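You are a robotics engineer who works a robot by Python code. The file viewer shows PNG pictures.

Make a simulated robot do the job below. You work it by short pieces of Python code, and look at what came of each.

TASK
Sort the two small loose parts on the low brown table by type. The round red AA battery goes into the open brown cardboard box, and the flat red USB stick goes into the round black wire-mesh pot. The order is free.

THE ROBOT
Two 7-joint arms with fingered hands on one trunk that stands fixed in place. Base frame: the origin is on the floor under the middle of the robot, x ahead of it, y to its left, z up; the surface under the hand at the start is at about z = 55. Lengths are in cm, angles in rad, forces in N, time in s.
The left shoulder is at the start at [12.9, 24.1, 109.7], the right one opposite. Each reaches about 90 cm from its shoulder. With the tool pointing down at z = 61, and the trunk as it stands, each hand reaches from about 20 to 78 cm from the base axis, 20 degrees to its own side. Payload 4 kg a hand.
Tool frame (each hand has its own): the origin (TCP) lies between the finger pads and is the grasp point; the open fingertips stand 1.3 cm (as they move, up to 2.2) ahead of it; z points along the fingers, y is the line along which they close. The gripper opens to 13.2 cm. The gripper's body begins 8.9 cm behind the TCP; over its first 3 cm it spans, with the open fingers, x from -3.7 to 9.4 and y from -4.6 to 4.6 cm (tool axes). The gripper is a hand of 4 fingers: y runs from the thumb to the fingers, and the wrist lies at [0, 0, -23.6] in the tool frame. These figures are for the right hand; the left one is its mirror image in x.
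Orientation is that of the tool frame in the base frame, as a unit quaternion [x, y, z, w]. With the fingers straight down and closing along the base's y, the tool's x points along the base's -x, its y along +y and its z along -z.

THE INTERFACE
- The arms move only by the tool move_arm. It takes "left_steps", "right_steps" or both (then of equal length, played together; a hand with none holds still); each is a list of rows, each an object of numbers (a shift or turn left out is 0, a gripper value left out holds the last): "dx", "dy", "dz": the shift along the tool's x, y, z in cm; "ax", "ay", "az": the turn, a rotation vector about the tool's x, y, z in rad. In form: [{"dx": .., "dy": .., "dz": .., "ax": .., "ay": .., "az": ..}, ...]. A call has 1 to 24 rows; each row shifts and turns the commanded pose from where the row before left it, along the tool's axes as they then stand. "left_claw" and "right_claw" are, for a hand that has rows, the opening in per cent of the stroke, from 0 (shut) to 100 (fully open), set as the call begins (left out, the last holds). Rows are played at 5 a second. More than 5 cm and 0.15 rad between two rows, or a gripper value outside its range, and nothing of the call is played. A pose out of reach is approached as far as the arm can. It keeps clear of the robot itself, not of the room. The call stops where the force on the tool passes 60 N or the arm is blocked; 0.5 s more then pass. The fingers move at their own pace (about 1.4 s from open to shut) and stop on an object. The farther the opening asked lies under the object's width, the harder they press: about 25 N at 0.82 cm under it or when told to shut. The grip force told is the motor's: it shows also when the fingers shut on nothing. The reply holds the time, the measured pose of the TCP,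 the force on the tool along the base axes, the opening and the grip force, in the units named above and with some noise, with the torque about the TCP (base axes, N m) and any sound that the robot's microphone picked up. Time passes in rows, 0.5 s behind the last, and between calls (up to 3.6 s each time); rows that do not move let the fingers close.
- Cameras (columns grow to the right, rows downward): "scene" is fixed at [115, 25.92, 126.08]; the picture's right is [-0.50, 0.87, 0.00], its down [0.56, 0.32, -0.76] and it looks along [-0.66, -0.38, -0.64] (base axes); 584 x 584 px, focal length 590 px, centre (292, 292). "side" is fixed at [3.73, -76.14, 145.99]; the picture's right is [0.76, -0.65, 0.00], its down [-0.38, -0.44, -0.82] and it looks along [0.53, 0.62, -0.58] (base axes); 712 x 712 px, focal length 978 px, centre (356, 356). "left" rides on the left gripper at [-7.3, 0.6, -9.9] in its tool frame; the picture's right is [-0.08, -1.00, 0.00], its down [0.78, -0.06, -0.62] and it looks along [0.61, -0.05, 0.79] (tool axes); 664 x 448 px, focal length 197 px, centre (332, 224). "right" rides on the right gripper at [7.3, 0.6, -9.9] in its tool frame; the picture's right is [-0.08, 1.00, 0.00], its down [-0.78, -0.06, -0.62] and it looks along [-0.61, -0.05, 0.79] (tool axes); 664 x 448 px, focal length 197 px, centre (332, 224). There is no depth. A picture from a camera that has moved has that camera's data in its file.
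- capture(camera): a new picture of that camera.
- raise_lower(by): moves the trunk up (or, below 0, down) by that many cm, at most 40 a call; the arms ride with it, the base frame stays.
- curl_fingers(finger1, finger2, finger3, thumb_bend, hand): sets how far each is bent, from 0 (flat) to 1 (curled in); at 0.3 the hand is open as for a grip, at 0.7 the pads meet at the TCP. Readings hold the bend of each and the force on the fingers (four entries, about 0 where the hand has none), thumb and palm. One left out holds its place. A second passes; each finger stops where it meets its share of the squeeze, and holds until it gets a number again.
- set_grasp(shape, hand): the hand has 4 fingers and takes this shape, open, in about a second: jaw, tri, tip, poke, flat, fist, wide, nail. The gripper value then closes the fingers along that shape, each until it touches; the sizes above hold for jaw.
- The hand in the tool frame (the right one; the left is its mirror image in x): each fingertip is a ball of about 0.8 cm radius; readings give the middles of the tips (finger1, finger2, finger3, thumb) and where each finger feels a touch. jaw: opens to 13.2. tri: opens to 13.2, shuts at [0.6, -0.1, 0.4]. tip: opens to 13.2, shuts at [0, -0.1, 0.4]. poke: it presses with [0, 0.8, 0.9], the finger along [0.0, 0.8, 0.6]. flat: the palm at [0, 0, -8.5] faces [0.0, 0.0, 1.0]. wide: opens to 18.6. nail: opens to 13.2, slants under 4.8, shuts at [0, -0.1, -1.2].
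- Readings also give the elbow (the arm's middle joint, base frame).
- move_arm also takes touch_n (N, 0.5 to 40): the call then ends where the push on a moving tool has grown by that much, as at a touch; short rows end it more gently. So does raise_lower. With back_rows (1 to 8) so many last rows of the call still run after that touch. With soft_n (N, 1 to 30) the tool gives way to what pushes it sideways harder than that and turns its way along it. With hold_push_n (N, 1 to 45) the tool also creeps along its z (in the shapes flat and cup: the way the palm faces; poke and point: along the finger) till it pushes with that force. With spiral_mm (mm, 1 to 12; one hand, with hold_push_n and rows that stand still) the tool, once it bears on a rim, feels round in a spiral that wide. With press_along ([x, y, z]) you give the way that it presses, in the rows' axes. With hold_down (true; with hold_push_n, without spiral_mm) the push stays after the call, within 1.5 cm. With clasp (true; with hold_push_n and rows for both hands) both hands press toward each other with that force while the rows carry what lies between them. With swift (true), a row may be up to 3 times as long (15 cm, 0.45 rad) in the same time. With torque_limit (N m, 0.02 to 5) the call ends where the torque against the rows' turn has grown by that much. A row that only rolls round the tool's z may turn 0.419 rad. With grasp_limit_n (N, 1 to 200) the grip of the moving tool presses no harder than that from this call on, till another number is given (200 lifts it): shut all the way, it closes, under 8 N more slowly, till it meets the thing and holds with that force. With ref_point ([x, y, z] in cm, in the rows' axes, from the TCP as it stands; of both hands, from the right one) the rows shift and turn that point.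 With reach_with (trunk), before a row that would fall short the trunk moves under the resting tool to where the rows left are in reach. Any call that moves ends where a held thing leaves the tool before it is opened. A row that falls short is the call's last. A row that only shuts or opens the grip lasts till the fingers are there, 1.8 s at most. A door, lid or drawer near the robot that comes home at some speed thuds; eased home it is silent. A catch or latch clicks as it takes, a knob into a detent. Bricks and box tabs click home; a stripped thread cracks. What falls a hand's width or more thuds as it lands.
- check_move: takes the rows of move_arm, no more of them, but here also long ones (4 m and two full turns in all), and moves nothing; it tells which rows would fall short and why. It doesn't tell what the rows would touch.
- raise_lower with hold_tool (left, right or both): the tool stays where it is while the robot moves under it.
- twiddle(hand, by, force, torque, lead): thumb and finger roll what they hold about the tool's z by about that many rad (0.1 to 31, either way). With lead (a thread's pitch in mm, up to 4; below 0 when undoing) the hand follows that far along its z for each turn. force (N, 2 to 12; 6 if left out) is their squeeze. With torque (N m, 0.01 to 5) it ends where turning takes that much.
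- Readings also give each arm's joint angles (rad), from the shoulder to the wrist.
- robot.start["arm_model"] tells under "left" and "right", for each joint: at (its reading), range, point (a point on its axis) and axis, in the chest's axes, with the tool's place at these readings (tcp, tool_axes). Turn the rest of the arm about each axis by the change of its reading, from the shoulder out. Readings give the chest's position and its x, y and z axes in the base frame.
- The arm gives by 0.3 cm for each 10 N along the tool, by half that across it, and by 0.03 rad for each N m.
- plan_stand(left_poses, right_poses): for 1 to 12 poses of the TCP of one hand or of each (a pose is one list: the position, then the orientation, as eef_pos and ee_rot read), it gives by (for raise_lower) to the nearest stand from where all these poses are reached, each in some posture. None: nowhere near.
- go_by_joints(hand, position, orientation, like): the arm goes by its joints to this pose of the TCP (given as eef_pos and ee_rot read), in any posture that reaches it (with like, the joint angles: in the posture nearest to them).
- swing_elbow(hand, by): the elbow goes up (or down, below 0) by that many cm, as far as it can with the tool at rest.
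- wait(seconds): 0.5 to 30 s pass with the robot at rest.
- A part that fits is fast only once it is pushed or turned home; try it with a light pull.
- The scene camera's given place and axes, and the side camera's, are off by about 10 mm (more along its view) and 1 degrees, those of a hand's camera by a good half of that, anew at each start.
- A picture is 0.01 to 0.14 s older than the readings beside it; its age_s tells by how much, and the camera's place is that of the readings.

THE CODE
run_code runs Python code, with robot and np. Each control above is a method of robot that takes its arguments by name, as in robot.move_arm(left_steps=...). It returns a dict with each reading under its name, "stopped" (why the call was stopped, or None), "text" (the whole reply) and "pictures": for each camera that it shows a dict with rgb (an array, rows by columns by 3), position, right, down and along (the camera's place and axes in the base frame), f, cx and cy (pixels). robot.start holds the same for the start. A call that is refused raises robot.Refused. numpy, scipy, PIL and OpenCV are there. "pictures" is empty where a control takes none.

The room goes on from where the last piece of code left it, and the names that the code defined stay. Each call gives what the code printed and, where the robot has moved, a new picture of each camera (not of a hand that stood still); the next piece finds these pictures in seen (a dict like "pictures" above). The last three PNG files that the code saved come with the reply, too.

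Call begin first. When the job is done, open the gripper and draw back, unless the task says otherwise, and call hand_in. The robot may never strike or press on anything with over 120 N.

Request:
begin()

```text
The code runs in /workdir/runs/start0.
time_s: 0.0
left_eef_pos: [56.28, 20.43, 93.9]
left_ee_rot: [0.001, 1.0, -0.001, 0.0]
left_ft_force: [0.1, 0.0, 0.5]
left_moment: [0.0, 0.0, -0.03]
left_grip_width: 13.17
left_gripper_force: 0.1
left_shape: jaw
left_bend: [0.3, 0.3, 0.3, 0.3]
left_finger forces: [0.0, 0.1, 0.0, 0.1, 0.0, 0.0]
left_fingertips: [[-2.28, 7.48, 0.56], [0.0, 7.34, 0.5], [2.3, 7.4, 0.51], [0.09, -7.6, 0.51]]
left_joint angles: [2.95, -0.147, -0.014, 1.864, 0.192, -0.78, 1.492]
left_elbow: [31.82, 19.23, 138.08]
right_eef_pos: [58.57, -25.02, 90.7]
right_ee_rot: [-0.001, 1.0, 0.0, 0.0]
right_ft_force: [0.4, -0.8, 0.4]
right_moment: [0.01, 0.0, 0.0]
right_grip_width: 13.2
right_gripper_force: 0.1
right_shape: jaw
right_bend: [0.3, 0.3, 0.3, 0.3]
right_finger forces: [0.1, 0.1, 0.0, 0.1, 0.0, 0.1]
right_fingertips: [[2.29, 7.49, 0.56], [-0.01, 7.33, 0.53], [-2.25, 7.39, 0.51], [-0.02, -7.5, 0.37]]
right_joint angles: [2.833, 0.082, 0.047, 1.794, -0.141, -0.733, -1.475]
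right_elbow: [35.2, -26.62, 135.53]
trunk travel left (down, up): [-11.4, 23.7]
chest position: [11.03, 0.09, 110.29]
chest axes: [[0.9518, -0.0002, -0.3068], [0.0002, 1.0, 0.0], [0.3068, -0.0001, 0.9518]]
at 0 s; pictures: scene, right, left, side
```

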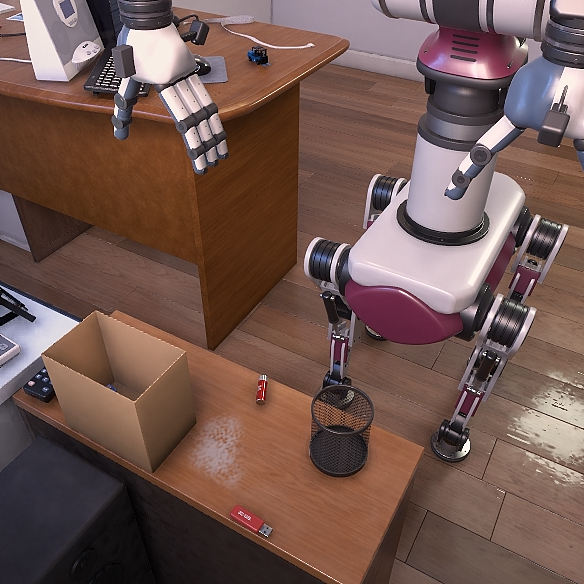

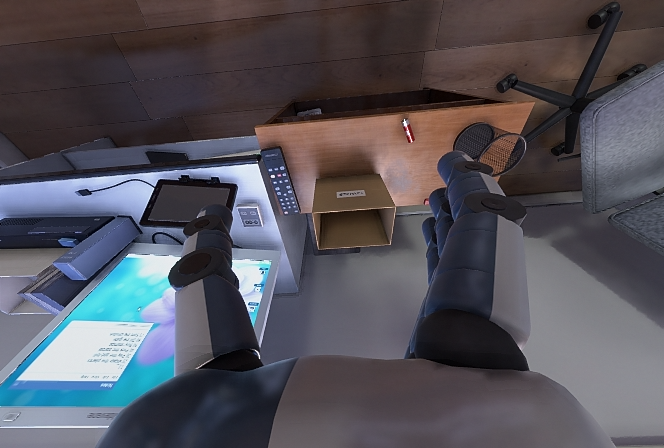

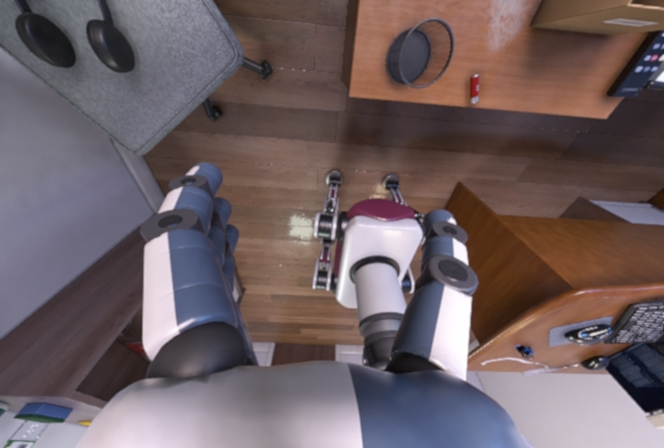

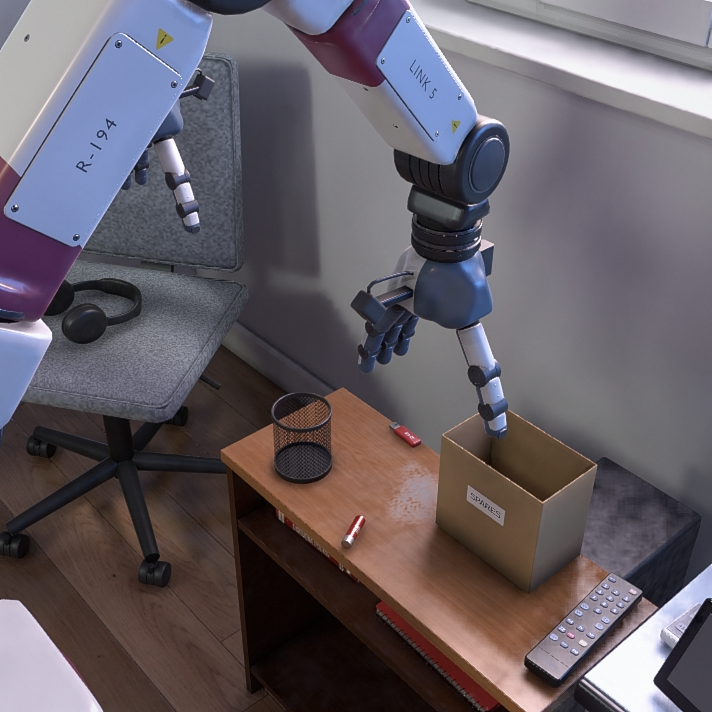

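```python
from PIL import Image
import numpy as np
P=robot.start['pictures']
for k,v in P.items():
    print(k,{a:(np.round(b,3).tolist() if a!='rgb' else b.shape) for a,b in v.items()})
print(robot.start.keys())
def crop(pic,box,s,name):
    im=Image.fromarray(pic['rgb']).crop(box); im=im.resize((im.width*s,im.height*s),Image.BICUBIC); im.save(name)
def ray(pic,u,v):
    d=np.array(pic['along'])+np.array(pic['right'])*(u-pic['cx'])/pic['f']+np.array(pic['down'])*(v-pic['cy'])/pic['f']
    return np.array(pic['position'],float),d/np.linalg.norm(d)
def tri(*obs):
    A=np.zeros((3,3));b=np.zeros(3);R=[]
    for pic,u,v in obs:
        o,d=ray(pic,u,v);M=np.eye(3)-np.outer(d,d);A+=M;b+=M@o;R.append((o,M))
    p=np.linalg.solve(A,b)
    return p.round(2),[round(float(np.linalg.norm(M@(p-o))),2) for o,M in R]
def onz(pic,u,v,z):
    o,d=ray(pic,u,v);return (o+d*(z-o[2])/d[2]).round(2)
def proj(pic,p):
    q=np.array(p)-np.array(pic['position']);z=q@np.array(pic['along'])
    return (round(pic['cx']+pic['f']*(q@np.array(pic['right']))/z,1),round(pic['cy']+pic['f']*(q@np.array(pic['down']))/z,1))
crop(P['scene'],(0,290,440,584),3,'a.png')
crop(P['side'],(200,370,670,712),3,'b.png')
print('bat',tri((P['scene'],262,389),(P['side'],354,531),(P['left'],475,89),(P['right'],408,130)))
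print('usb',tri((P['scene'],250,521),(P['side'],405,434)))
print('corner',tri((P['scene'],423,447),(P['side'],221,452),(P['left'],349,97),(P['right'],535,102)))
```

```text
scene {'position': [115.0, 25.92, 126.08], 'right': [-0.5, 0.866, 0.0], 'down': [0.558, 0.322, -0.765], 'along': [-0.662, -0.383, -0.644], 'f': 590.4, 'cx': 292.0, 'cy': 292.0, 'age_s': 0.064, 'rgb': (584, 584, 3)}
right {'position': [51.24, -24.46, 100.46], 'right': [0.078, 0.997, 0.002], 'down': [0.786, -0.062, 0.616], 'along': [0.614, -0.047, -0.788], 'f': 197.2, 'cx': 332.0, 'cy': 224.0, 'age_s': 0.043, 'rgb': (448, 664, 3)}
left {'position': [63.6, 21.13, 103.6], 'right': [0.078, -0.997, 0.002], 'down': [-0.785, -0.06, 0.616], 'along': [-0.614, -0.049, -0.787], 'f': 197.2, 'cx': 332.0, 'cy': 224.0, 'age_s': 0.028, 'rgb': (448, 664, 3)}
side {'position': [3.73, -76.14, 145.99], 'right': [0.758, -0.652, 0.0], 'down': [-0.377, -0.438, -0.816], 'along': [0.533, 0.619, -0.577], 'f': 978.1, 'cx': 356.0, 'cy': 356.0, 'age_s': 0.071, 'rgb': (712, 712, 3)}
dict_keys(['stopped', 'text', 'time_s', 'left_eef_pos', 'left_ee_rot', 'left_ft_force', 'left_moment', 'left_grip_width', 'left_gripper_force', 'left_shape', 'left_bend', 'left_finger forces', 'left_fingertips', 'left_joint angles', 'left_elbow', 'right_eef_pos', 'right_ee_rot', 'right_ft_force', 'right_moment', 'right_grip_width', 'right_gripper_force', 'right_shape', 'right_bend', 'right_finger forces', 'right_fingertips', 'right_joint angles', 'right_elbow', 'trunk travel left (down, up)', 'chest position', 'chest axes', 'pictures', 'arm_model'])
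bat (array([62.94, -8.54, 54.17]), [1.14, 1.13, 0.27, 0.23])
usb (array([82.42,  2.22, 53.47]), [1.31, 1.31])
corner (array([59.55, 17.19, 52.72]), [0.99, 1.01, 0.39, 0.2])
at 0 s; pictures: a.png, b.png
```

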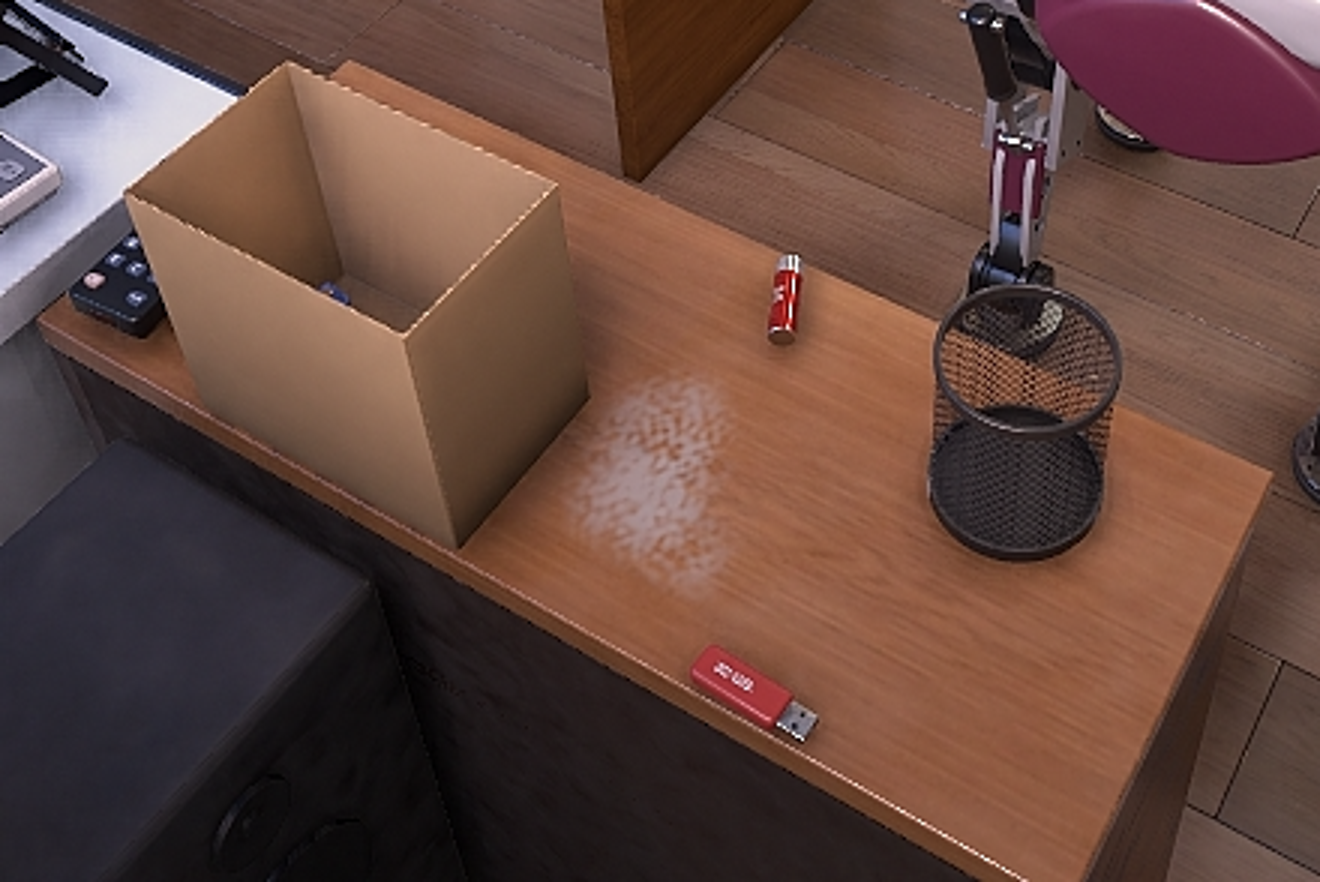

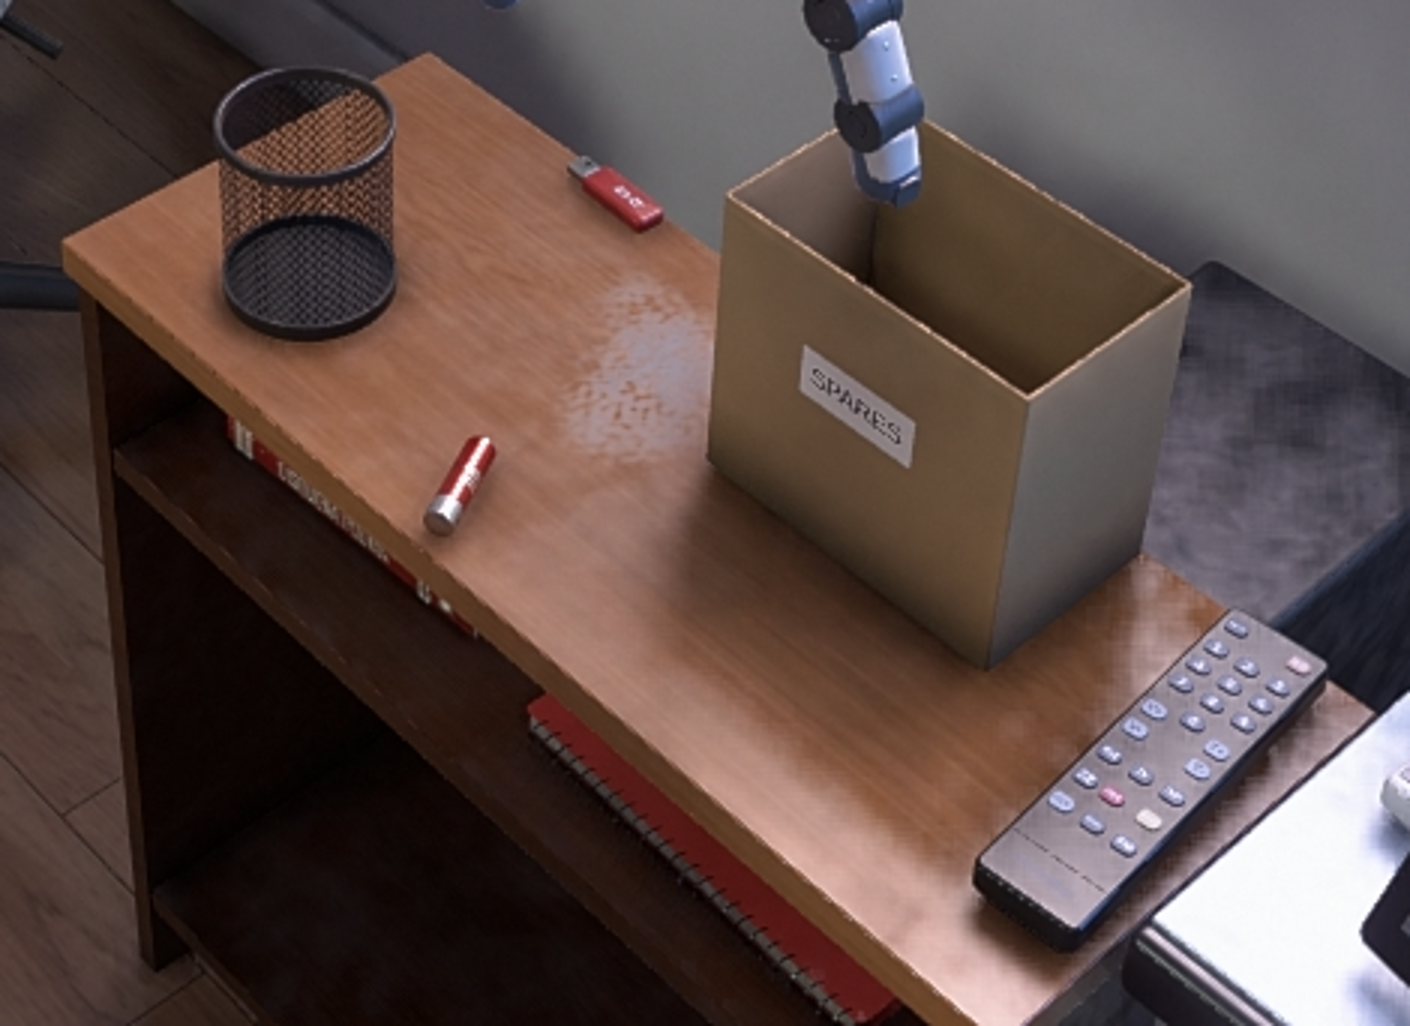

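```python
S=lambda x,y:(P['scene'],x/3,290+y/3)
D=lambda x,y:(P['side'],200+x/3,370+y/3)
print('box top near-left',tri(S(557,185),D(728,195),(P['right'],395,207)))
print('box top near-right',tri(S(288,62),D(1030,398),(P['right'],312,212)))
print('box top far-right',tri(S(127,192),D(1190,285),(P['right'],319,250)))
print('box top far-left',tri(S(405,337),D(915,115),(P['right'],391,245)))
print('box bottom near-left',tri(S(590,398),D(708,459),(P['right'],379,174)))
print('box bottom near-right',tri(D(988,668),(P['right'],316,178)))
print('pot top',tri(S(1028,360),D(306,125),(P['left'],427,53),(P['right'],503,154)))
print('pot bot',tri(S(1017,484),D(309,275),(P['left'],409,56),(P['right'],476,141)))
print('bat silver',tri(S(790,260),D(438,522)))
print('bat red',tri(S(782,337),D(483,445)))
print('usb metal',tri(S(810,728),D(575,162)))
print('usb red',tri(S(702,660),D(652,218)))
crop(P['right'],(230,80,560,280),4,'a.png')
crop(P['left'],(330,0,664,140),4,'b.png')
print(robot.start['arm_model'])
```

```text
box top near-left (array([ 73.04, -13.75,  68.45]), [1.07, 1.17, 0.16])
box top near-right (array([ 73.06, -29.83,  68.66]), [1.23, 1.21, 0.35])
box top far-right (array([ 83.2 , -29.64,  68.73]), [1.22, 1.38, 0.24])
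box top far-left (array([ 83.31, -13.96,  68.15]), [0.86, 0.68, 0.43])
box bottom near-left (array([ 73.07, -13.77,  53.16]), [1.15, 1.33, 0.33])
box bottom near-right (array([ 71.38, -29.78,  55.46]), [0.33, 0.33])
pot top (array([66.69,  6.87, 62.76]), [1.05, 0.96, 0.47, 0.39])
pot bot (array([66.77,  6.97, 53.64]), [1.18, 1.1, 0.57, 0.39])
bat silver (array([60.96, -9.4 , 54.2 ]), [1.12, 1.12])
bat red (array([65.54, -7.03, 54.04]), [1.11, 1.11])
usb metal (array([82.47,  5.27, 53.42]), [1.26, 1.26])
usb red (array([82.3 , -0.44, 53.62]), [1.25, 1.25])
{'left': {'at': [2.94978, -0.14608, -0.01414, 1.86419, 0.19199, -0.77999, 1.49173], 'range': [[-1.15192, 2.96706], [-0.40143, 2.56563], [-2.56563, 2.56563], [0.03491, 2.51327], [-2.86234, 2.86234], [-2.00713, 2.00713], [-3.00197, 3.00197]], 'point': [[2.0, 17.02, 0.0], [2.0, 24.12, 0.0], [3.94, 22.62, 10.0], [11.46, 19.16, 32.76], [21.85, 19.31, 30.74], [40.93, 20.51, 20.8], [42.61, 20.51, 15.56]], 'axis': [[0.0, -1.0, 0.0], [-0.9817, 0.0, 0.1907], [-0.1886, 0.1456, -0.9712], [0.014, 0.9892, 0.1456], [-0.8854, -0.0554, 0.4615], [0.075, -0.9969, 0.0241], [-0.3068, 0.0, 0.9518]], 'slides': [False, False, False, False, False, False, False], 'tcp': [48.18, 20.51, -1.7], 'tool_axes': [[-0.9518, 0.0002, -0.3068], [0.0002, 1.0, 0.0001], [0.3068, 0.0, -0.9518]]}, 'right': {'at': [2.83319, 0.08221, 0.04712, 1.79437, -0.14102, -0.73339, -1.4748], 'range': [[-1.15192, 2.96706], [-0.40143, 2.56563], [-2.56563, 2.56563], [0.03491, 2.51327], [-2.86234, 2.86234], [-2.00713, 2.00713], [-3.00197, 3.00197]], 'point': [[2.0, -17.02, 0.0], [2.0, -24.12, 0.0], [5.12, -24.96, 9.78], [15.28, -26.79, 31.68], [25.56, -26.36, 29.2], [44.14, -24.98, 18.37], [45.82, -24.98, 13.13]], 'axis': [[0.0, -1.0, 0.0], [0.9528, 0.0, -0.3036], [0.3026, -0.0821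, 0.9496], [-0.0199, 0.9955, 0.0924], [0.8621, 0.0639, -0.5027], [0.0909, -0.9954, 0.0293], [0.3067, 0.0, -0.9518]], 'slides': [False, False, False, False, False, False, False], 'tcp': [51.39, -24.98, -4.13], 'tool_axes': [[-0.9518, 0.0004, -0.3067], [0.0004, 1.0, 0.0001], [0.3067, 0.0, -0.9518]]}}
at 0 s; pictures: a.png, b.png
```

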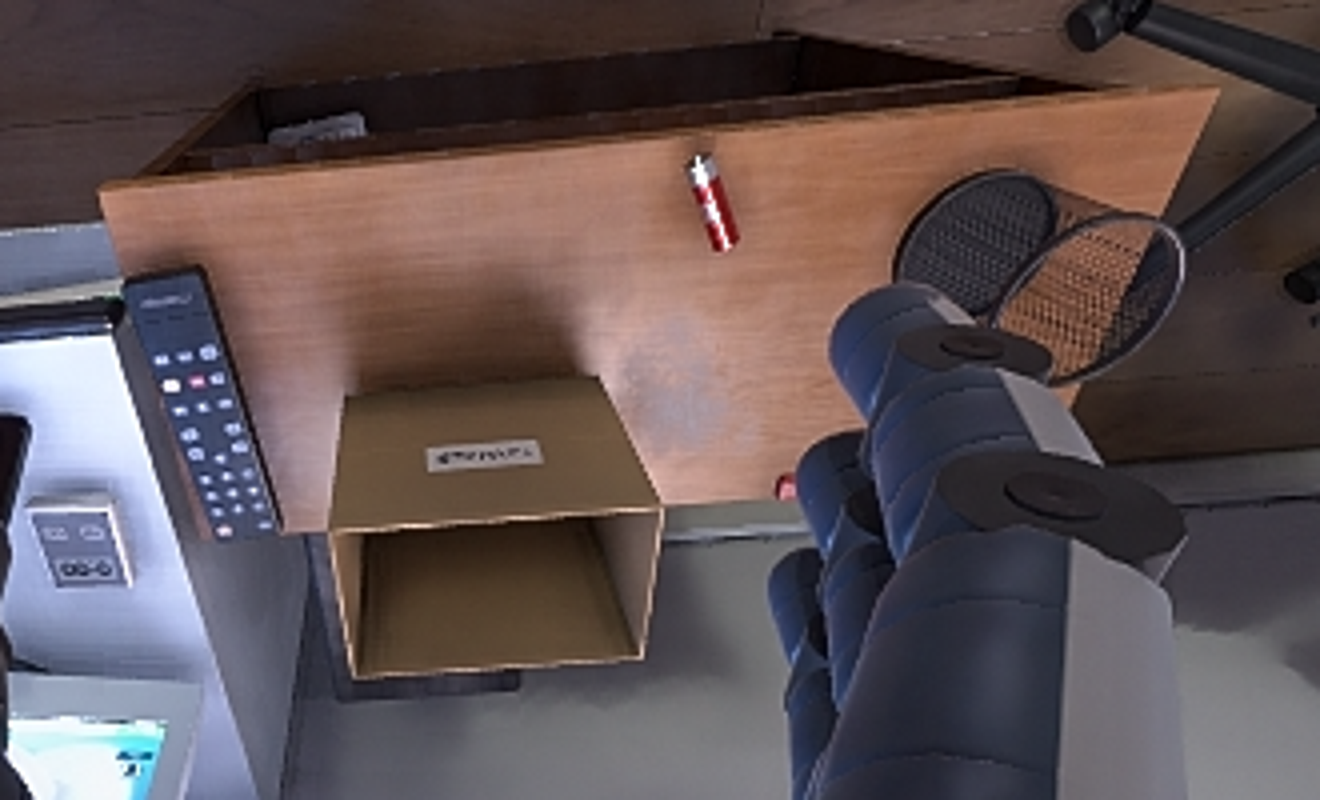

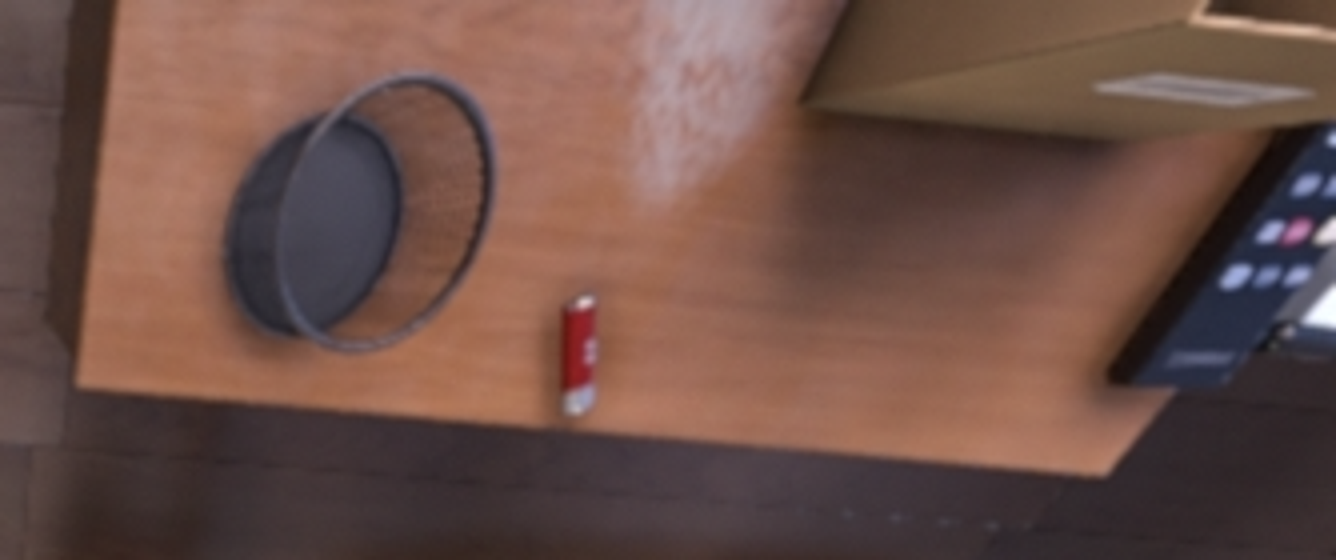

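```python
from scipy.spatial.transform import Rotation as Rot
last=robot.start
def show(r,h=None):
    global last; last=r
    for hh in ([h] if h else ['left','right']):
        print(hh,'pos',r[hh+'_eef_pos'],'rot',r[hh+'_ee_rot'],'F',r[hh+'_ft_force'],'w',r[hh+'_grip_width'],'gf',r[hh+'_gripper_force'],'ff',r[hh+'_finger forces'])
    print('t',r['time_s'],'stopped',r['stopped'])
def Rdown(yaw):  # tool down, turned about base z by yaw from the start orientation
    return Rot.from_euler('z',yaw,degrees=True)*Rot.from_quat([0,1,0,0])
def pose(p,R): return list(map(float,p))+R.as_quat().tolist()
r=robot.set_grasp(shape='nail',hand='right'); print(r['text'])
for h in ['left','right']:
  for name,p,yaws in [('usb',[82.4,2,55],[90,-90]),('pot',[66.7,7,62],[0,90,-90,180]),('bat',[63.2,-8.3,55],[27,-153]),('box',[78,-22,60],[0,90,-90,180])]:
    for y in yaws:
        try:
            o=robot.plan_stand(**{h+'_poses':[pose(p,Rdown(y))]})
            print(h,name,y,o['text'] if isinstance(o,dict) else o)
        except Exception as e: print(h,name,y,'ERR',e)
```

```text
time_s: 0.9
left_eef_pos: [56.28, 20.44, 93.9]
left_ee_rot: [0.001, 1.0, -0.001, 0.0]
left_ft_force: [0.3, -0.1, -0.2]
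left_moment: [0.02, 0.03, -0.02]
left_grip_width: 13.17
left_gripper_force: 0.2
left_shape: jaw
left_bend: [0.3, 0.3, 0.3, 0.3]
left_finger forces: [0.0, 0.0, 0.1, 0.1, 0.0, 0.0]
left_fingertips: [[-2.28, 7.48, 0.56], [0.0, 7.34, 0.5], [2.3, 7.4, 0.51], [0.09, -7.6, 0.51]]
left_joint angles: [2.95, -0.147, -0.014, 1.864, 0.192, -0.78, 1.492]
left_elbow: [31.82, 19.23, 138.08]
right_eef_pos: [58.58, -25.01, 90.7]
right_ee_rot: [-0.001, 1.0, 0.0, 0.0]
right_ft_force: [-0.1, -0.5, 0.5]
right_moment: [-0.01, -0.01, -0.04]
right_grip_width: 13.21
right_gripper_force: 0.0
right_shape: nail
right_bend: [0.04, 0.3, 0.04, 0.25]
right_finger forces: [0.1, 0.1, 0.0, 0.0, 0.1, 0.0]
right_fingertips: [[2.29, 10.03, -0.99], [-0.01, 7.33, 0.53], [-2.31, 9.96, -1.01], [-0.01, -7.6, 0.39]]
right_joint angles: [2.833, 0.082, 0.047, 1.794, -0.141, -0.733, -1.475]
right_elbow: [35.2, -26.62, 135.53]
trunk travel left (down, up): [-11.4, 23.7]
chest position: [11.03, 0.09, 110.29]
chest axes: [[0.9518, 0.0, -0.3068], [0.0, 1.0, 0.0], [0.3068, 0.0, 0.9518]]
left usb 90 by: None
left usb -90 by: None
left pot 0 by: -10.0
left pot 90 by: -10.0
left pot -90 by: -10.0
left pot 180 by: -10.0
left bat 27 by: -10.0
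left bat -153 by: None
left box 0 by: None
left box 90 by: None
left box -90 by: None
left box 180 by: None
right usb 90 by: None
right usb -90 by: None
right pot 0 by: -10.0
right pot 90 by: -10.0
right pot -90 by: None
right pot 180 by: -10.0
right bat 27 by: -10.0
right bat -153 by: -10.0
right box 0 by: -10.0
right box 90 by: -10.0
right box -90 by: -10.0
right box 180 by: -10.0
at 1 s; pictures: scene, side
```

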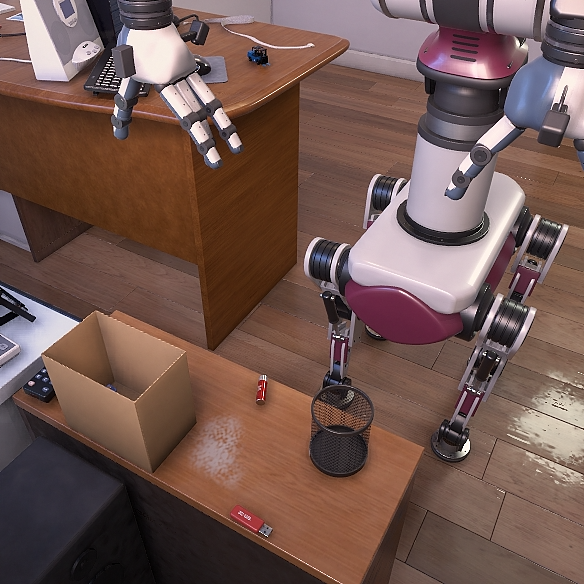

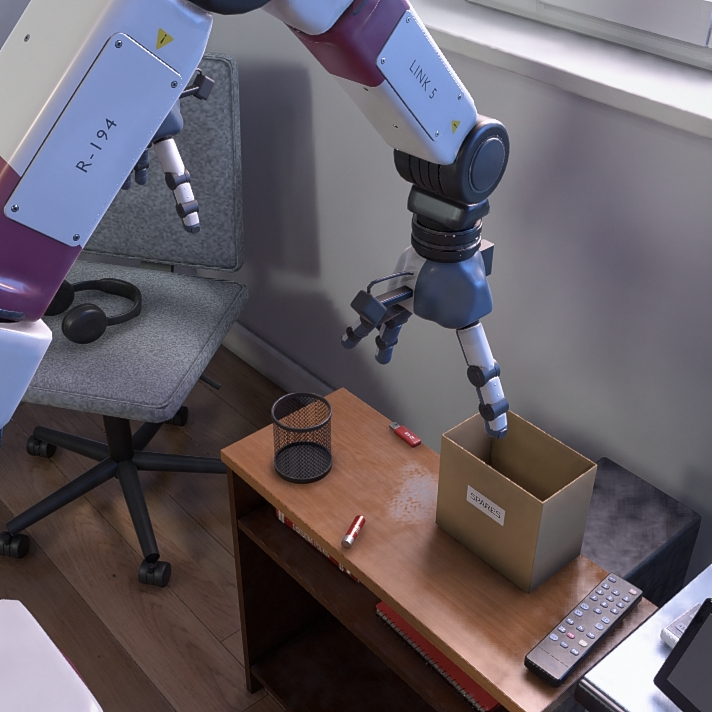

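```python
r=robot.raise_lower(by=-11); print(r['text']); last=r
def Rlean(yaw,lean,az=0):
    # fingers lean by 'lean' deg toward the base azimuth az
    a=np.radians(az); ax=np.array([np.sin(a),-np.cos(a),0])
    return Rot.from_rotvec(ax*np.radians(lean))*Rdown(yaw)
print(Rlean(0,20).apply([0,0,1]))
for h,az in [('left',-17),('right',20)]:
  for y in [90,-90,0,180]:
    for a in [0,az]:
      res=[]
      for lean in [0,5,10,15,20,25,30,35,40]:
        o=robot.plan_stand(**{h+'_poses':[pose([82.4,2,54],Rlean(y,lean,a))]})
        res.append((lean,o['by'] if 'by' in o else o['text']))
      print(h,y,a,res)
```

```text
time_s: 2.9
left_eef_pos: [55.85, 20.55, 68.68]
left_ee_rot: [0.0, 0.985, 0.002, -0.17]
left_ft_force: [-0.1, -0.1, -0.2]
left_moment: [-0.01, -0.01, -0.06]
left_grip_width: 13.17
left_gripper_force: 0.0
left_shape: jaw
left_bend: [0.3, 0.3, 0.3, 0.3]
left_finger forces: [0.0, 0.0, 0.1, 0.0, 0.0, 0.1]
left_fingertips: [[-2.28, 7.48, 0.56], [0.0, 7.34, 0.5], [2.3, 7.4, 0.51], [0.09, -7.6, 0.51]]
left_joint angles: [2.958, -0.213, -0.068, 1.873, 0.307, -0.791, 1.396]
left_elbow: [47.76, 17.15, 117.94]
right_eef_pos: [57.51, -24.87, 67.58]
right_ee_rot: [-0.001, 0.99, 0.0, -0.143]
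right_ft_force: [0.8, -0.2, 0.9]
right_moment: [-0.01, 0.04, 0.0]
right_grip_width: 13.2
right_gripper_force: 0.0
right_shape: nail
right_bend: [0.01, 0.3, 0.01, 0.3]
right_finger forces: [0.1, 0.1, 0.0, 0.0, 0.0, 0.0]
right_fingertips: [[2.34, 10.22, -1.21], [-0.01, 7.33, 0.53], [-2.34, 10.33, -1.22], [-0.01, -7.6, 0.39]]
right_joint angles: [2.936, 0.136, 0.087, 1.859, -0.246, -0.719, -1.388]
right_elbow: [48.46, -28.42, 117.88]
trunk travel left (down, up): [-0.4, 34.7]
chest position: [19.11, 0.03, 99.45]
chest axes: [[0.7865, 0.0, -0.6176], [0.0, 1.0, 0.0], [0.6176, 0.0, 0.7865]]
the right hand was carried 1.0 cm aside
[ 0.34202014  0.         -0.93969262]
left 90 0 [(0, None), (5, None), (10, None), (15, None), (20, 0.0), (25, 0.0), (30, 0.0), (35, 0.0), (40, 0.0)]
left 90 -17 [(0, None), (5, None), (10, None), (15, None), (20, 0.0), (25, 0.0), (30, 0.0), (35, 0.0), (40, 0.0)]
left -90 0 [(0, None), (5, None), (10, None), (15, None), (20, None), (25, 0.0), (30, None), (35, None), (40, None)]
left -90 -17 [(0, None), (5, None), (10, None), (15, None), (20, 0.0), (25, 0.0), (30, None), (35, 0.0), (40, 0.0)]
left 0 0 [(0, None), (5, None), (10, None), (15, None), (20, 0.0), (25, 0.0), (30, 0.0), (35, 0.0), (40, 0.0)]
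left 0 -17 [(0, None), (5, None), (10, None), (15, None), (20, 0.0), (25, 0.0), (30, 0.0), (35, 0.0), (40, 0.0)]
left 180 0 [(0, None), (5, None), (10, None), (15, None), (20, 0.0), (25, 0.0), (30, 0.0), (35, 0.0), (40, 0.0)]
left 180 -17 [(0, None), (5, None), (10, None), (15, None), (20, 0.0), (25, 0.0), (30, None), (35, None), (40, 0.0)]
right 90 0 [(0, None), (5, None), (10, None), (15, None), (20, None), (25, 0.0), (30, 0.0), (35, 0.0), (40, 0.0)]
right 90 20 [(0, None), (5, None), (10, None), (15, None), (20, 0.0), (25, 0.0), (30, 0.0), (35, 0.0), (40, 0.0)]
right -90 0 [(0, None), (5, None), (10, None), (15, None), (20, None), (25, 0.0), (30, None), (35, None), (40, None)]
right -90 20 [(0, None), (5, None), (10, None), (15, None), (20, 0.0), (25, None), (30, 0.0), (35, None), (40, 0.0)]
right 0 0 [(0, None), (5, None), (10, None), (15, None), (20, None), (25, None), (30, 0.0), (35, 0.0), (40, 0.0)]
right 0 20 [(0, None), (5, None), (10, None), (15, None), (20, 0.0), (25, None), (30, None), (35, 0.0), (40, 0.0)]
right 180 0 [(0, None), (5, None), (10, None), (15, None), (20, None), (25, 0.0), (30, 0.0), (35, 0.0), (40, 0.0)]
right 180 20 [(0, None), (5, None), (10, None), (15, None), (20, 0.0), (25, 0.0), (30, 0.0), (35, 0.0), (40, 0.0)]
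at 3 s; pictures: scene, right, left, side
```

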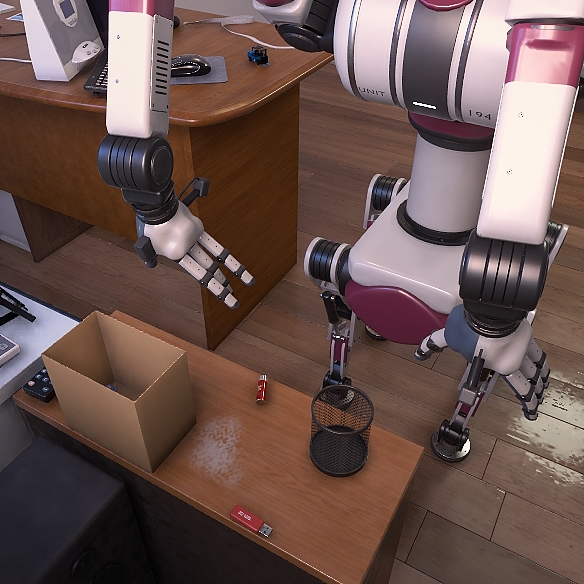

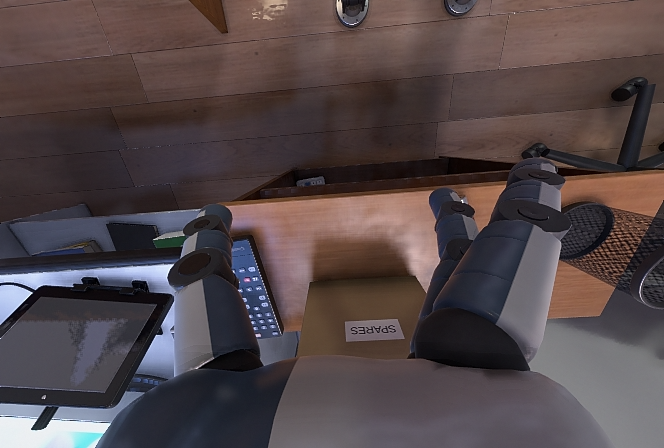

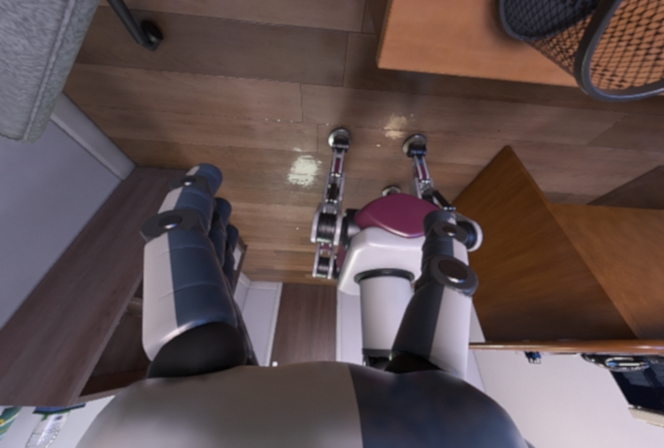

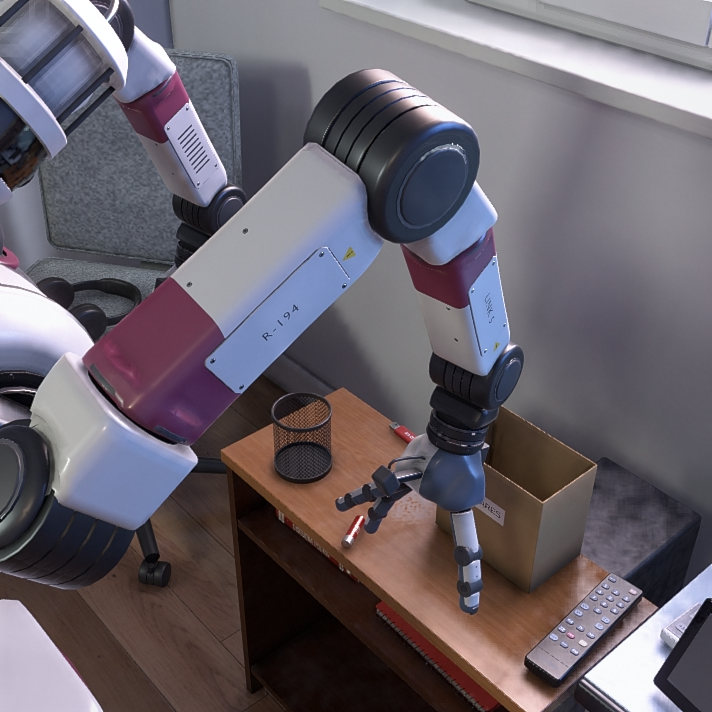

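```python
P1=dict(seen)
AM=robot.start['arm_model']
def fk(h,q,r=None,pts=False):
    r=r or last
    m=AM[h];R=np.eye(3);t=np.zeros(3);out=[]
    for i in range(7):
        p=np.array(m['point'][i]);a=np.array(m['axis'][i]);a=a/np.linalg.norm(a)
        out.append(R@p+t)
        Ri=Rot.from_rotvec(a*(q[i]-m['at'][i])).as_matrix()
        t=t+R@(p-Ri@p);R=R@Ri
    C=np.array(r['chest axes']).T;c=np.array(r['chest position'])
    p=C@(R@np.array(m['tcp'])+t)+c;Rm=C@R@np.array(m['tool_axes']).T
    if pts: return p,Rot.from_matrix(Rm),[C@o+c for o in out]
    return p,Rot.from_matrix(Rm)
for h in ['left','right']:
    p,R=fk(h,last[h+'_joint angles']);print(p.round(2),R.as_quat().round(3),last[h+'_eef_pos'])
qs=np.array(AM['left']['at'])
for e in [0.035,0.1,0.2,0.3,0.4,0.5,0.6,0.8]:
    q=qs.copy();q[3]=e;o=fk('left',q,pts=True)[2];print(e,np.linalg.norm(o[5]-o[1]).round(2))
def cur(h): return np.array(last[h+'_eef_pos']),Rot.from_quat(last[h+'_ee_rot'])
def rows_to(p0,R0,p1,R1,step=2.5,astep=0.1,n=None):
    p1=np.array(p1,float);rv=(R0.inv()*R1).as_rotvec()
    n=n or max(1,int(np.ceil(max(np.linalg.norm(p1-p0)/step,np.linalg.norm(rv)/astep))))
    rows=[];R=R0
    for i in range(n):
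        d=R.inv().apply((p1-p0)/n);a=rv/n
        rows.append(dict(dx=float(d[0]),dy=float(d[1]),dz=float(d[2]),ax=float(a[0]),ay=float(a[1]),az=float(a[2])))
        R=R*Rot.from_rotvec(a)
    return rows
def path(h,wps,**k):
    p,R=cur(h);rows=[]
    for p1,R1 in wps:
        R1=R if R1 is None else R1
        rows+=rows_to(p,R,p1,R1,**k);p,R=np.array(p1,float),R1
    return rows
def chk(h,wps,**k):
    rows=path(h,wps,**k)
    if len(rows)>24: rows=path(h,wps,n=24//len(wps))
    o=robot.check_move(**{h+'_steps':rows});print(o['text']);return o
def go(h,wps,step=2.5,astep=0.1,claw=None,**k):
    rows=path(h,wps,step=step,astep=astep)
    for i in range(0,len(rows),24):
        a={h+'_steps':rows[i:i+24]}
        if claw is not None: a[h+'_claw']=claw
        r=robot.move_arm(**a,**k);show(r,h)
        if r['stopped']: break
    snd=[l for l in r['text'].split('\n') if not l.startswith(('left_','right_','time_s','trunk travel','chest'))]
    if snd: print(snd)
    print('q',r[h+'_joint angles'],'elbow',r[h+'_elbow'],'chest',r['chest position'])
    return r
chk('right',[([60,-22,72],Rdown(0)),([63,-9,68],Rdown(27))])
chk('left',[([62,22,73],Rdown(0))])
chk('left',[([62,22,73],Rdown(0)),([74,8,73],Rlean(0,15))])
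```

```text
[55.98 20.6  68.62] [-0.     0.985  0.001 -0.172] [55.85, 20.55, 68.68]
[ 57.69 -24.96  67.68] [-0.001  0.99   0.    -0.143] [57.51, -24.87, 67.58]
0.035 66.11
0.1 66.23
0.2 66.29
0.3 66.18
0.4 65.91
0.5 65.47
0.6 64.86
0.8 63.18
every row is in reach
right fingertips at the last pose, as now bent (base frame): [[56.4, -1.0, 69.1], [59.8, -2.5, 67.4], [60.5, 1.1, 69.1], [66.6, -15.9, 67.5]]
left hand would fall short: row 1, 2, 3, 4 (row 1: the arm would meet the robot's body; short by 1.8 cm and 0.087 rad; another posture of the arm reaches the last pose; with reach_with the robot looks for a place from which the rows are in reach)
left fingertips at the last pose, as now bent (base frame): [[64.4, 29.4, 72.2], [62.1, 29.4, 72.2], [59.8, 29.4, 72.2], [62.1, 14.4, 72.3]]
left hand would fall short: row 1, 2, 3, 4 (row 1: the arm would meet the robot's body; short by 1.8 cm and 0.087 rad; another posture of the arm reaches the last pose; with reach_with the robot looks for a place from which the rows are in reach)
left fingertips at the last pose, as now bent (base frame): [[76.5, 15.4, 72.7], [74.2, 15.4, 72.1], [72.0, 15.4, 71.6], [74.2, 0.4, 72.3]]
at 3 s; pictures: scene, side
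```

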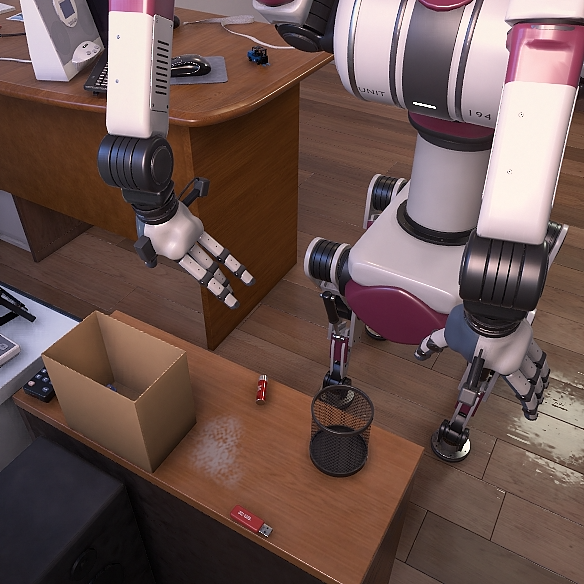

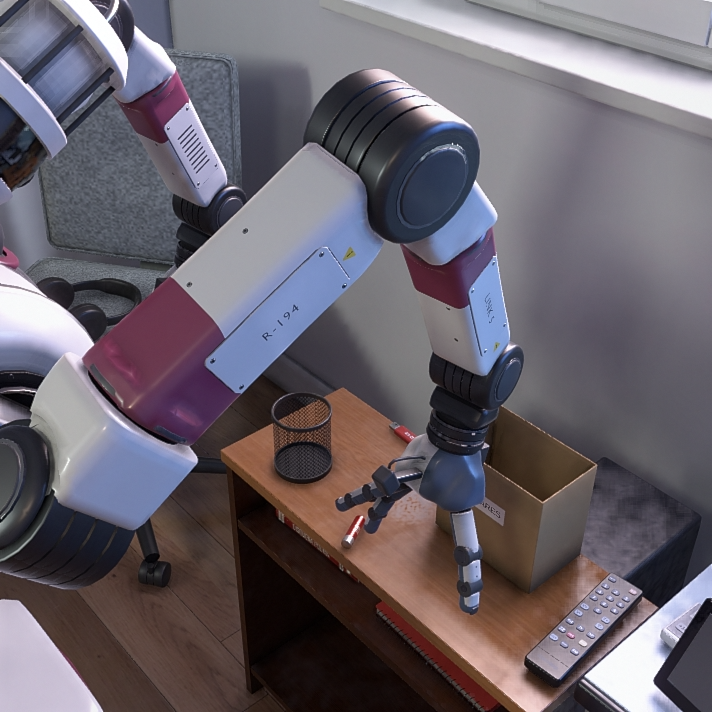

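```python
from scipy.optimize import least_squares
def ik(h,p,R,q0,w=0.02,elb=None):
    lo,hi=np.array(AM[h]['range']).T
    def f(q):
        pp,RR,o=fk(h,q,pts=True)
        e=[(pp-p),30*(RR*R.inv()).as_rotvec(),w*(q-q0)]
        if elb is not None: e.append([0.05*(o[3][1]-elb)])
        return np.concatenate(e)
    s=least_squares(f,np.clip(q0,lo+.06,hi-.06),bounds=(lo+.05,hi-.05))
    pp,RR,o=fk(h,s.x,pts=True)
    return s.x.round(3),round(float(np.linalg.norm(pp-p)),2),round(float((RR*R.inv()).magnitude()),3),o[3].round(1)
q0=np.array(last['left_joint angles'])
for p,R in [([58,24,72],Rdown(0)),([60,24,74],Rlean(0,10))]:
  for e in [25,32,40]:
    print(p,e,ik('left',np.array(p),R,q0,elb=e))
for yaw in [90,-90]:
  for lean,az in [(0,0),(5,-17),(8,-17),(10,-17),(12,-17),(15,-17),(20,-17),(15,-60),(20,-70),(25,-70),(20,-60)]:
    print(yaw,lean,az,ik('left',np.array([82.4,2,54]),Rlean(yaw,lean,az),np.array([2.2,0,0,.6,0,-1,1.4])))
```

```text
[58, 24, 72] 25 (array([ 2.917, -0.351, -0.397,  1.971,  1.017, -0.71 ,  0.649]), 4.92, 0.09, array([ 47.8,  13.4, 116.6]))
[58, 24, 72] 32 (array([ 2.917, -0.351, -0.397,  1.971,  1.017, -0.71 ,  0.649]), 4.92, 0.09, array([ 47.8,  13.4, 116.6]))
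[58, 24, 72] 40 (array([ 2.917, -0.351, -0.397,  1.971,  1.017, -0.71 ,  0.649]), 4.92, 0.09, array([ 47.8,  13.4, 116.6]))
[60, 24, 74] 25 (array([ 2.917, -0.351, -0.463,  2.041,  1.384, -0.695,  0.273]), 6.79, 0.117, array([ 47.8,  13.6, 116.7]))
[60, 24, 74] 32 (array([ 2.917, -0.351, -0.464,  2.041,  1.384, -0.695,  0.273]), 6.79, 0.117, array([ 47.8,  13.6, 116.7]))
[60, 24, 74] 40 (array([ 2.917, -0.351, -0.464,  2.041,  1.384, -0.695,  0.273]), 6.79, 0.117, array([ 47.8,  13.6, 116.7]))
90 0 0 (array([ 2.243, -0.351, -0.316,  0.745,  0.666, -0.816,  2.952]), 4.16, 0.218, array([53.2, 13.2, 95.5]))
90 5 -17 (array([ 2.286, -0.351, -0.232,  0.839,  0.629, -0.679,  2.952]), 3.4, 0.185, array([53.3, 13. , 96.9]))
90 8 -17 (array([ 2.309, -0.351, -0.189,  0.892,  0.613, -0.596,  2.952]), 2.98, 0.166, array([53.2, 12.9, 97.6]))
90 10 -17 (array([ 2.323, -0.351, -0.163,  0.925,  0.605, -0.542,  2.952]), 2.71, 0.152, array([53.2, 12.8, 98. ]))
90 12 -17 (array([ 2.335, -0.351, -0.139,  0.957,  0.597, -0.487,  2.952]), 2.45, 0.139, array([53.2, 12.7, 98.4]))
90 15 -17 (array([ 2.35 , -0.351, -0.105,  1.001,  0.587, -0.406,  2.952]), 2.07, 0.119, array([53.2, 12.6, 98.9]))
90 20 -17 (array([ 2.37 , -0.351, -0.054,  1.066,  0.572, -0.273,  2.952]), 1.46, 0.085, array([53.1, 12.5, 99.5]))
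90 15 -60 (array([ 2.246, -0.351, -0.25 ,  0.769,  0.736, -0.698,  2.952]), 0.99, 0.05, array([53.2, 13. , 95.6]))
90 20 -70 (array([ 2.174, -0.346, -0.352,  0.638,  0.862, -0.809,  2.952]), 0.0, 0.0, array([53.1, 13.5, 93.3]))
90 25 -70 (array([ 2.219, -0.208,  0.016,  0.724,  0.577, -0.674,  2.918]), 0.0, 0.0, array([54.2, 17. , 94.6]))
90 20 -60 (array([ 2.24 , -0.333, -0.201,  0.76 ,  0.726, -0.662,  2.952]), 0.0, 0.0, array([53.3, 13.5, 95.4]))
-90 0 0 (array([ 1.976, -0.265,  0.791,  0.184, -0.911, -1.164,  0.425]), 1.57, 0.039, array([51.6, 13.1, 87.8]))
-90 5 -17 (array([ 1.986, -0.291,  0.452,  0.184, -0.567, -1.078,  0.404]), 0.33, 0.008, array([51.5, 13. , 87.5]))
-90 8 -17 (array([ 2.125, -0.308,  0.13 ,  0.457, -0.209, -0.876,  0.405]), 0.0, 0.0, array([52.7, 13.4, 91.6]))
-90 10 -17 (array([ 2.183, -0.292,  0.174,  0.588, -0.265, -0.771,  0.442]), 0.0, 0.0, array([53.2, 13.8, 93.5]))
-90 12 -17 (array([ 2.223, -0.279,  0.201,  0.684, -0.313, -0.683,  0.479]), 0.0, 0.0, array([53.5, 14.1, 94.8]))
-90 15 -17 (array([ 2.266, -0.265,  0.221,  0.798, -0.377, -0.567,  0.539]), 0.0, 0.0, array([53.7, 14.5, 96.2]))
-90 20 -17 (array([ 2.318, -0.261,  0.213,  0.944, -0.47 , -0.391,  0.651]), 0.0, 0.0, array([53.8, 14.7, 97.9]))
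-90 15 -60 (array([ 2.181, -0.172,  0.34 ,  0.627, -0.212, -0.732,  0.27 ]), 0.0, 0.0, array([54.1, 17.3, 93.5]))
-90 20 -70 (array([ 2.164, -0.104,  0.433,  0.638, -0.178, -0.72 ,  0.166]), 0.0, 0.0, array([54.4, 19.3, 93. ]))
-90 25 -70 (array([ 2.166, -0.025,  0.543,  0.724, -0.214, -0.636,  0.109]), 0.0, 0.0, array([54.7, 21.7, 93.2]))
-90 20 -60 (array([ 2.209, -0.09 ,  0.45 ,  0.76 , -0.281, -0.602,  0.25 ]), 0.0, 0.0, array([54.7, 19.8, 94.5]))
at 3 s; pictures: none, as the robot has not moved
```

```python
for p,R in [([58,24,72],Rdown(0)),([62,22,72],Rlean(-45,10)),([70,15,72],Rlean(-90,15))]:
  for seed in [[2.6,1.0,1.0,1.7,-1,-1,2],[2.8,.5,.5,1.7,-.5,-1,1.5]]:
    print(p,ik('left',np.array(p),R,np.array(seed)))
p,R=cur('left')
chk('left',[([63,24,68],R)])
chk('left',[([60,28,68],R)])
chk('left',[([63,22,67],R),([68,22,70],Rlean(-45,0)),([74,14,72],Rlean(-90,10))])
```

```text
[58, 24, 72] (array([ 2.76 ,  0.86 ,  0.846,  2.129, -1.435, -1.139,  2.687]), 0.0, 0.0, array([ 42.6,  48.7, 108.5]))
[58, 24, 72] (array([ 2.917,  0.74 ,  0.629,  2.129, -1.333, -0.968,  2.65 ]), 0.0, 0.0, array([ 42.9,  46. , 113. ]))
[62, 22, 72] (array([ 2.711,  0.82 ,  0.899,  2.13 , -1.633, -1.084,  2.042]), 0.0, 0.0, array([ 43.9,  47.6, 108. ]))
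[62, 22, 72] (array([ 2.917,  0.658,  0.617,  2.13 , -1.52 , -0.847,  2.043]), 0.0, 0.0, array([ 44.2,  43.7, 114.1]))
[70, 15, 72] (array([ 2.657,  0.535,  0.921,  1.864, -1.6  , -0.989,  1.292]), 0.0, 0.0, array([ 49.5,  39.6, 109.1]))
[70, 15, 72] (array([ 2.917,  0.258,  0.515,  1.864, -1.281, -0.599,  1.221]), 0.0, 0.0, array([ 48.4,  31.5, 117.3]))
every row is in reach
left fingertips at the last pose, as now bent (base frame): [[65.1, 31.3, 66.4], [62.9, 31.3, 67.2], [60.7, 31.3, 68.0], [62.9, 16.3, 67.3]]
every row is in reach
left fingertips at the last pose, as now bent (base frame): [[62.1, 35.3, 66.4], [59.9, 35.3, 67.2], [57.8, 35.3, 68.0], [59.9, 20.3, 67.3]]
every row is in reach
left fingertips at the last pose, as now bent (base frame): [[81.5, 11.7, 72.4], [81.5, 14.0, 72.4], [81.5, 16.3, 72.3], [66.7, 13.9, 70.0]]
at 3 s; pictures: scene, side
```

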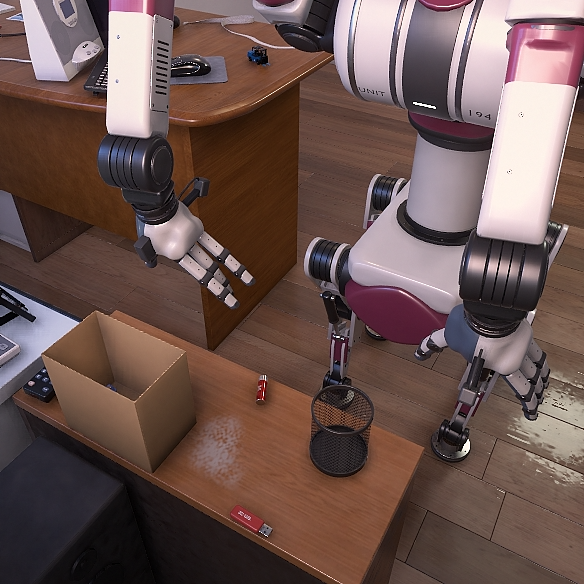

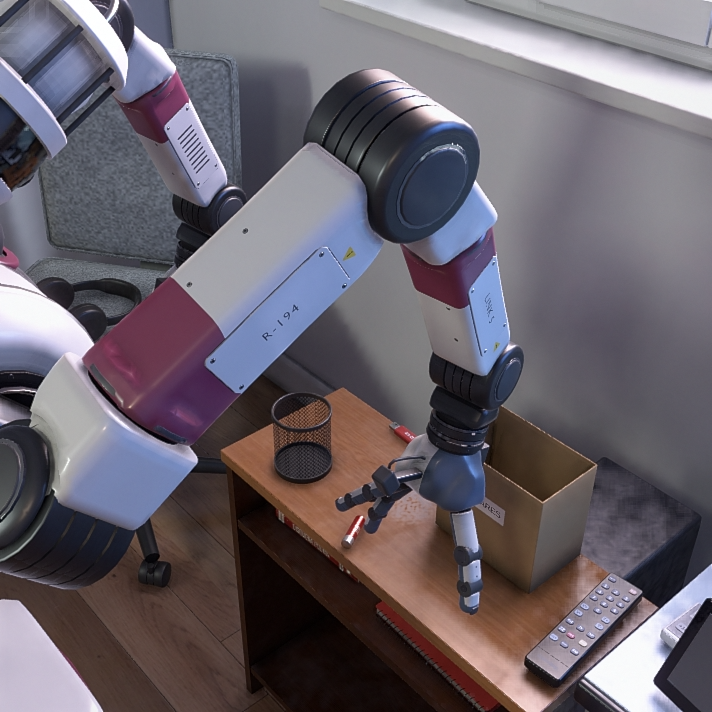

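```python
print('chair seat corner far',tri((P['side'],247,290),(P['left'],243,55)))
print('chair seat corner near',tri((P['side'],165,412),(P['left'],137,153)))
print('wall base',onz(P['side'],310,398,0),onz(P['right'],560,200,0),onz(P['right'],420,212,0))
r=go('right',[([60,-22,72],Rdown(0)),([63,-9,68],Rdown(27))],claw=25)
print(r['right_fingertips'],r['right_bend'])
```

```text
chair seat corner far (array([67.38, 28.5 , 73.11]), [4.38, 4.38])
chair seat corner near (array([54.31, 38.03, 65.56]), [14.07, 14.07])
wall base [118.36  74.2    0.  ] [122.21 105.44   0.  ] [124.41  24.49   0.  ]
right pos [62.96, -9.11, 67.87] rot [-0.233, 0.972, -0.002, 0.002] F [-0.6, 0.4, 1.0] w 3.29 gf 0.1 ff [0.1, 0.0, 0.1, 0.0, 0.0, 0.0]
t 5.2 stopped None
["right joints allow a turn about the tool's z of: [4.363, -2.269]"]
q [2.656, 0.328, 0.852, 1.826, -1.278, -0.948, -0.784] elbow [52.12, -33.02, 109.45] chest [19.22, -0.05, 99.28]
[[2.3, 9.88, -0.91], [-0.04, 2.36, -1.03], [-2.25, 9.92, -0.94], [-0.02, -2.72, -1.23]] [0.04, 0.65, 0.04, 0.5]
at 5 s; pictures: scene, right, side
```

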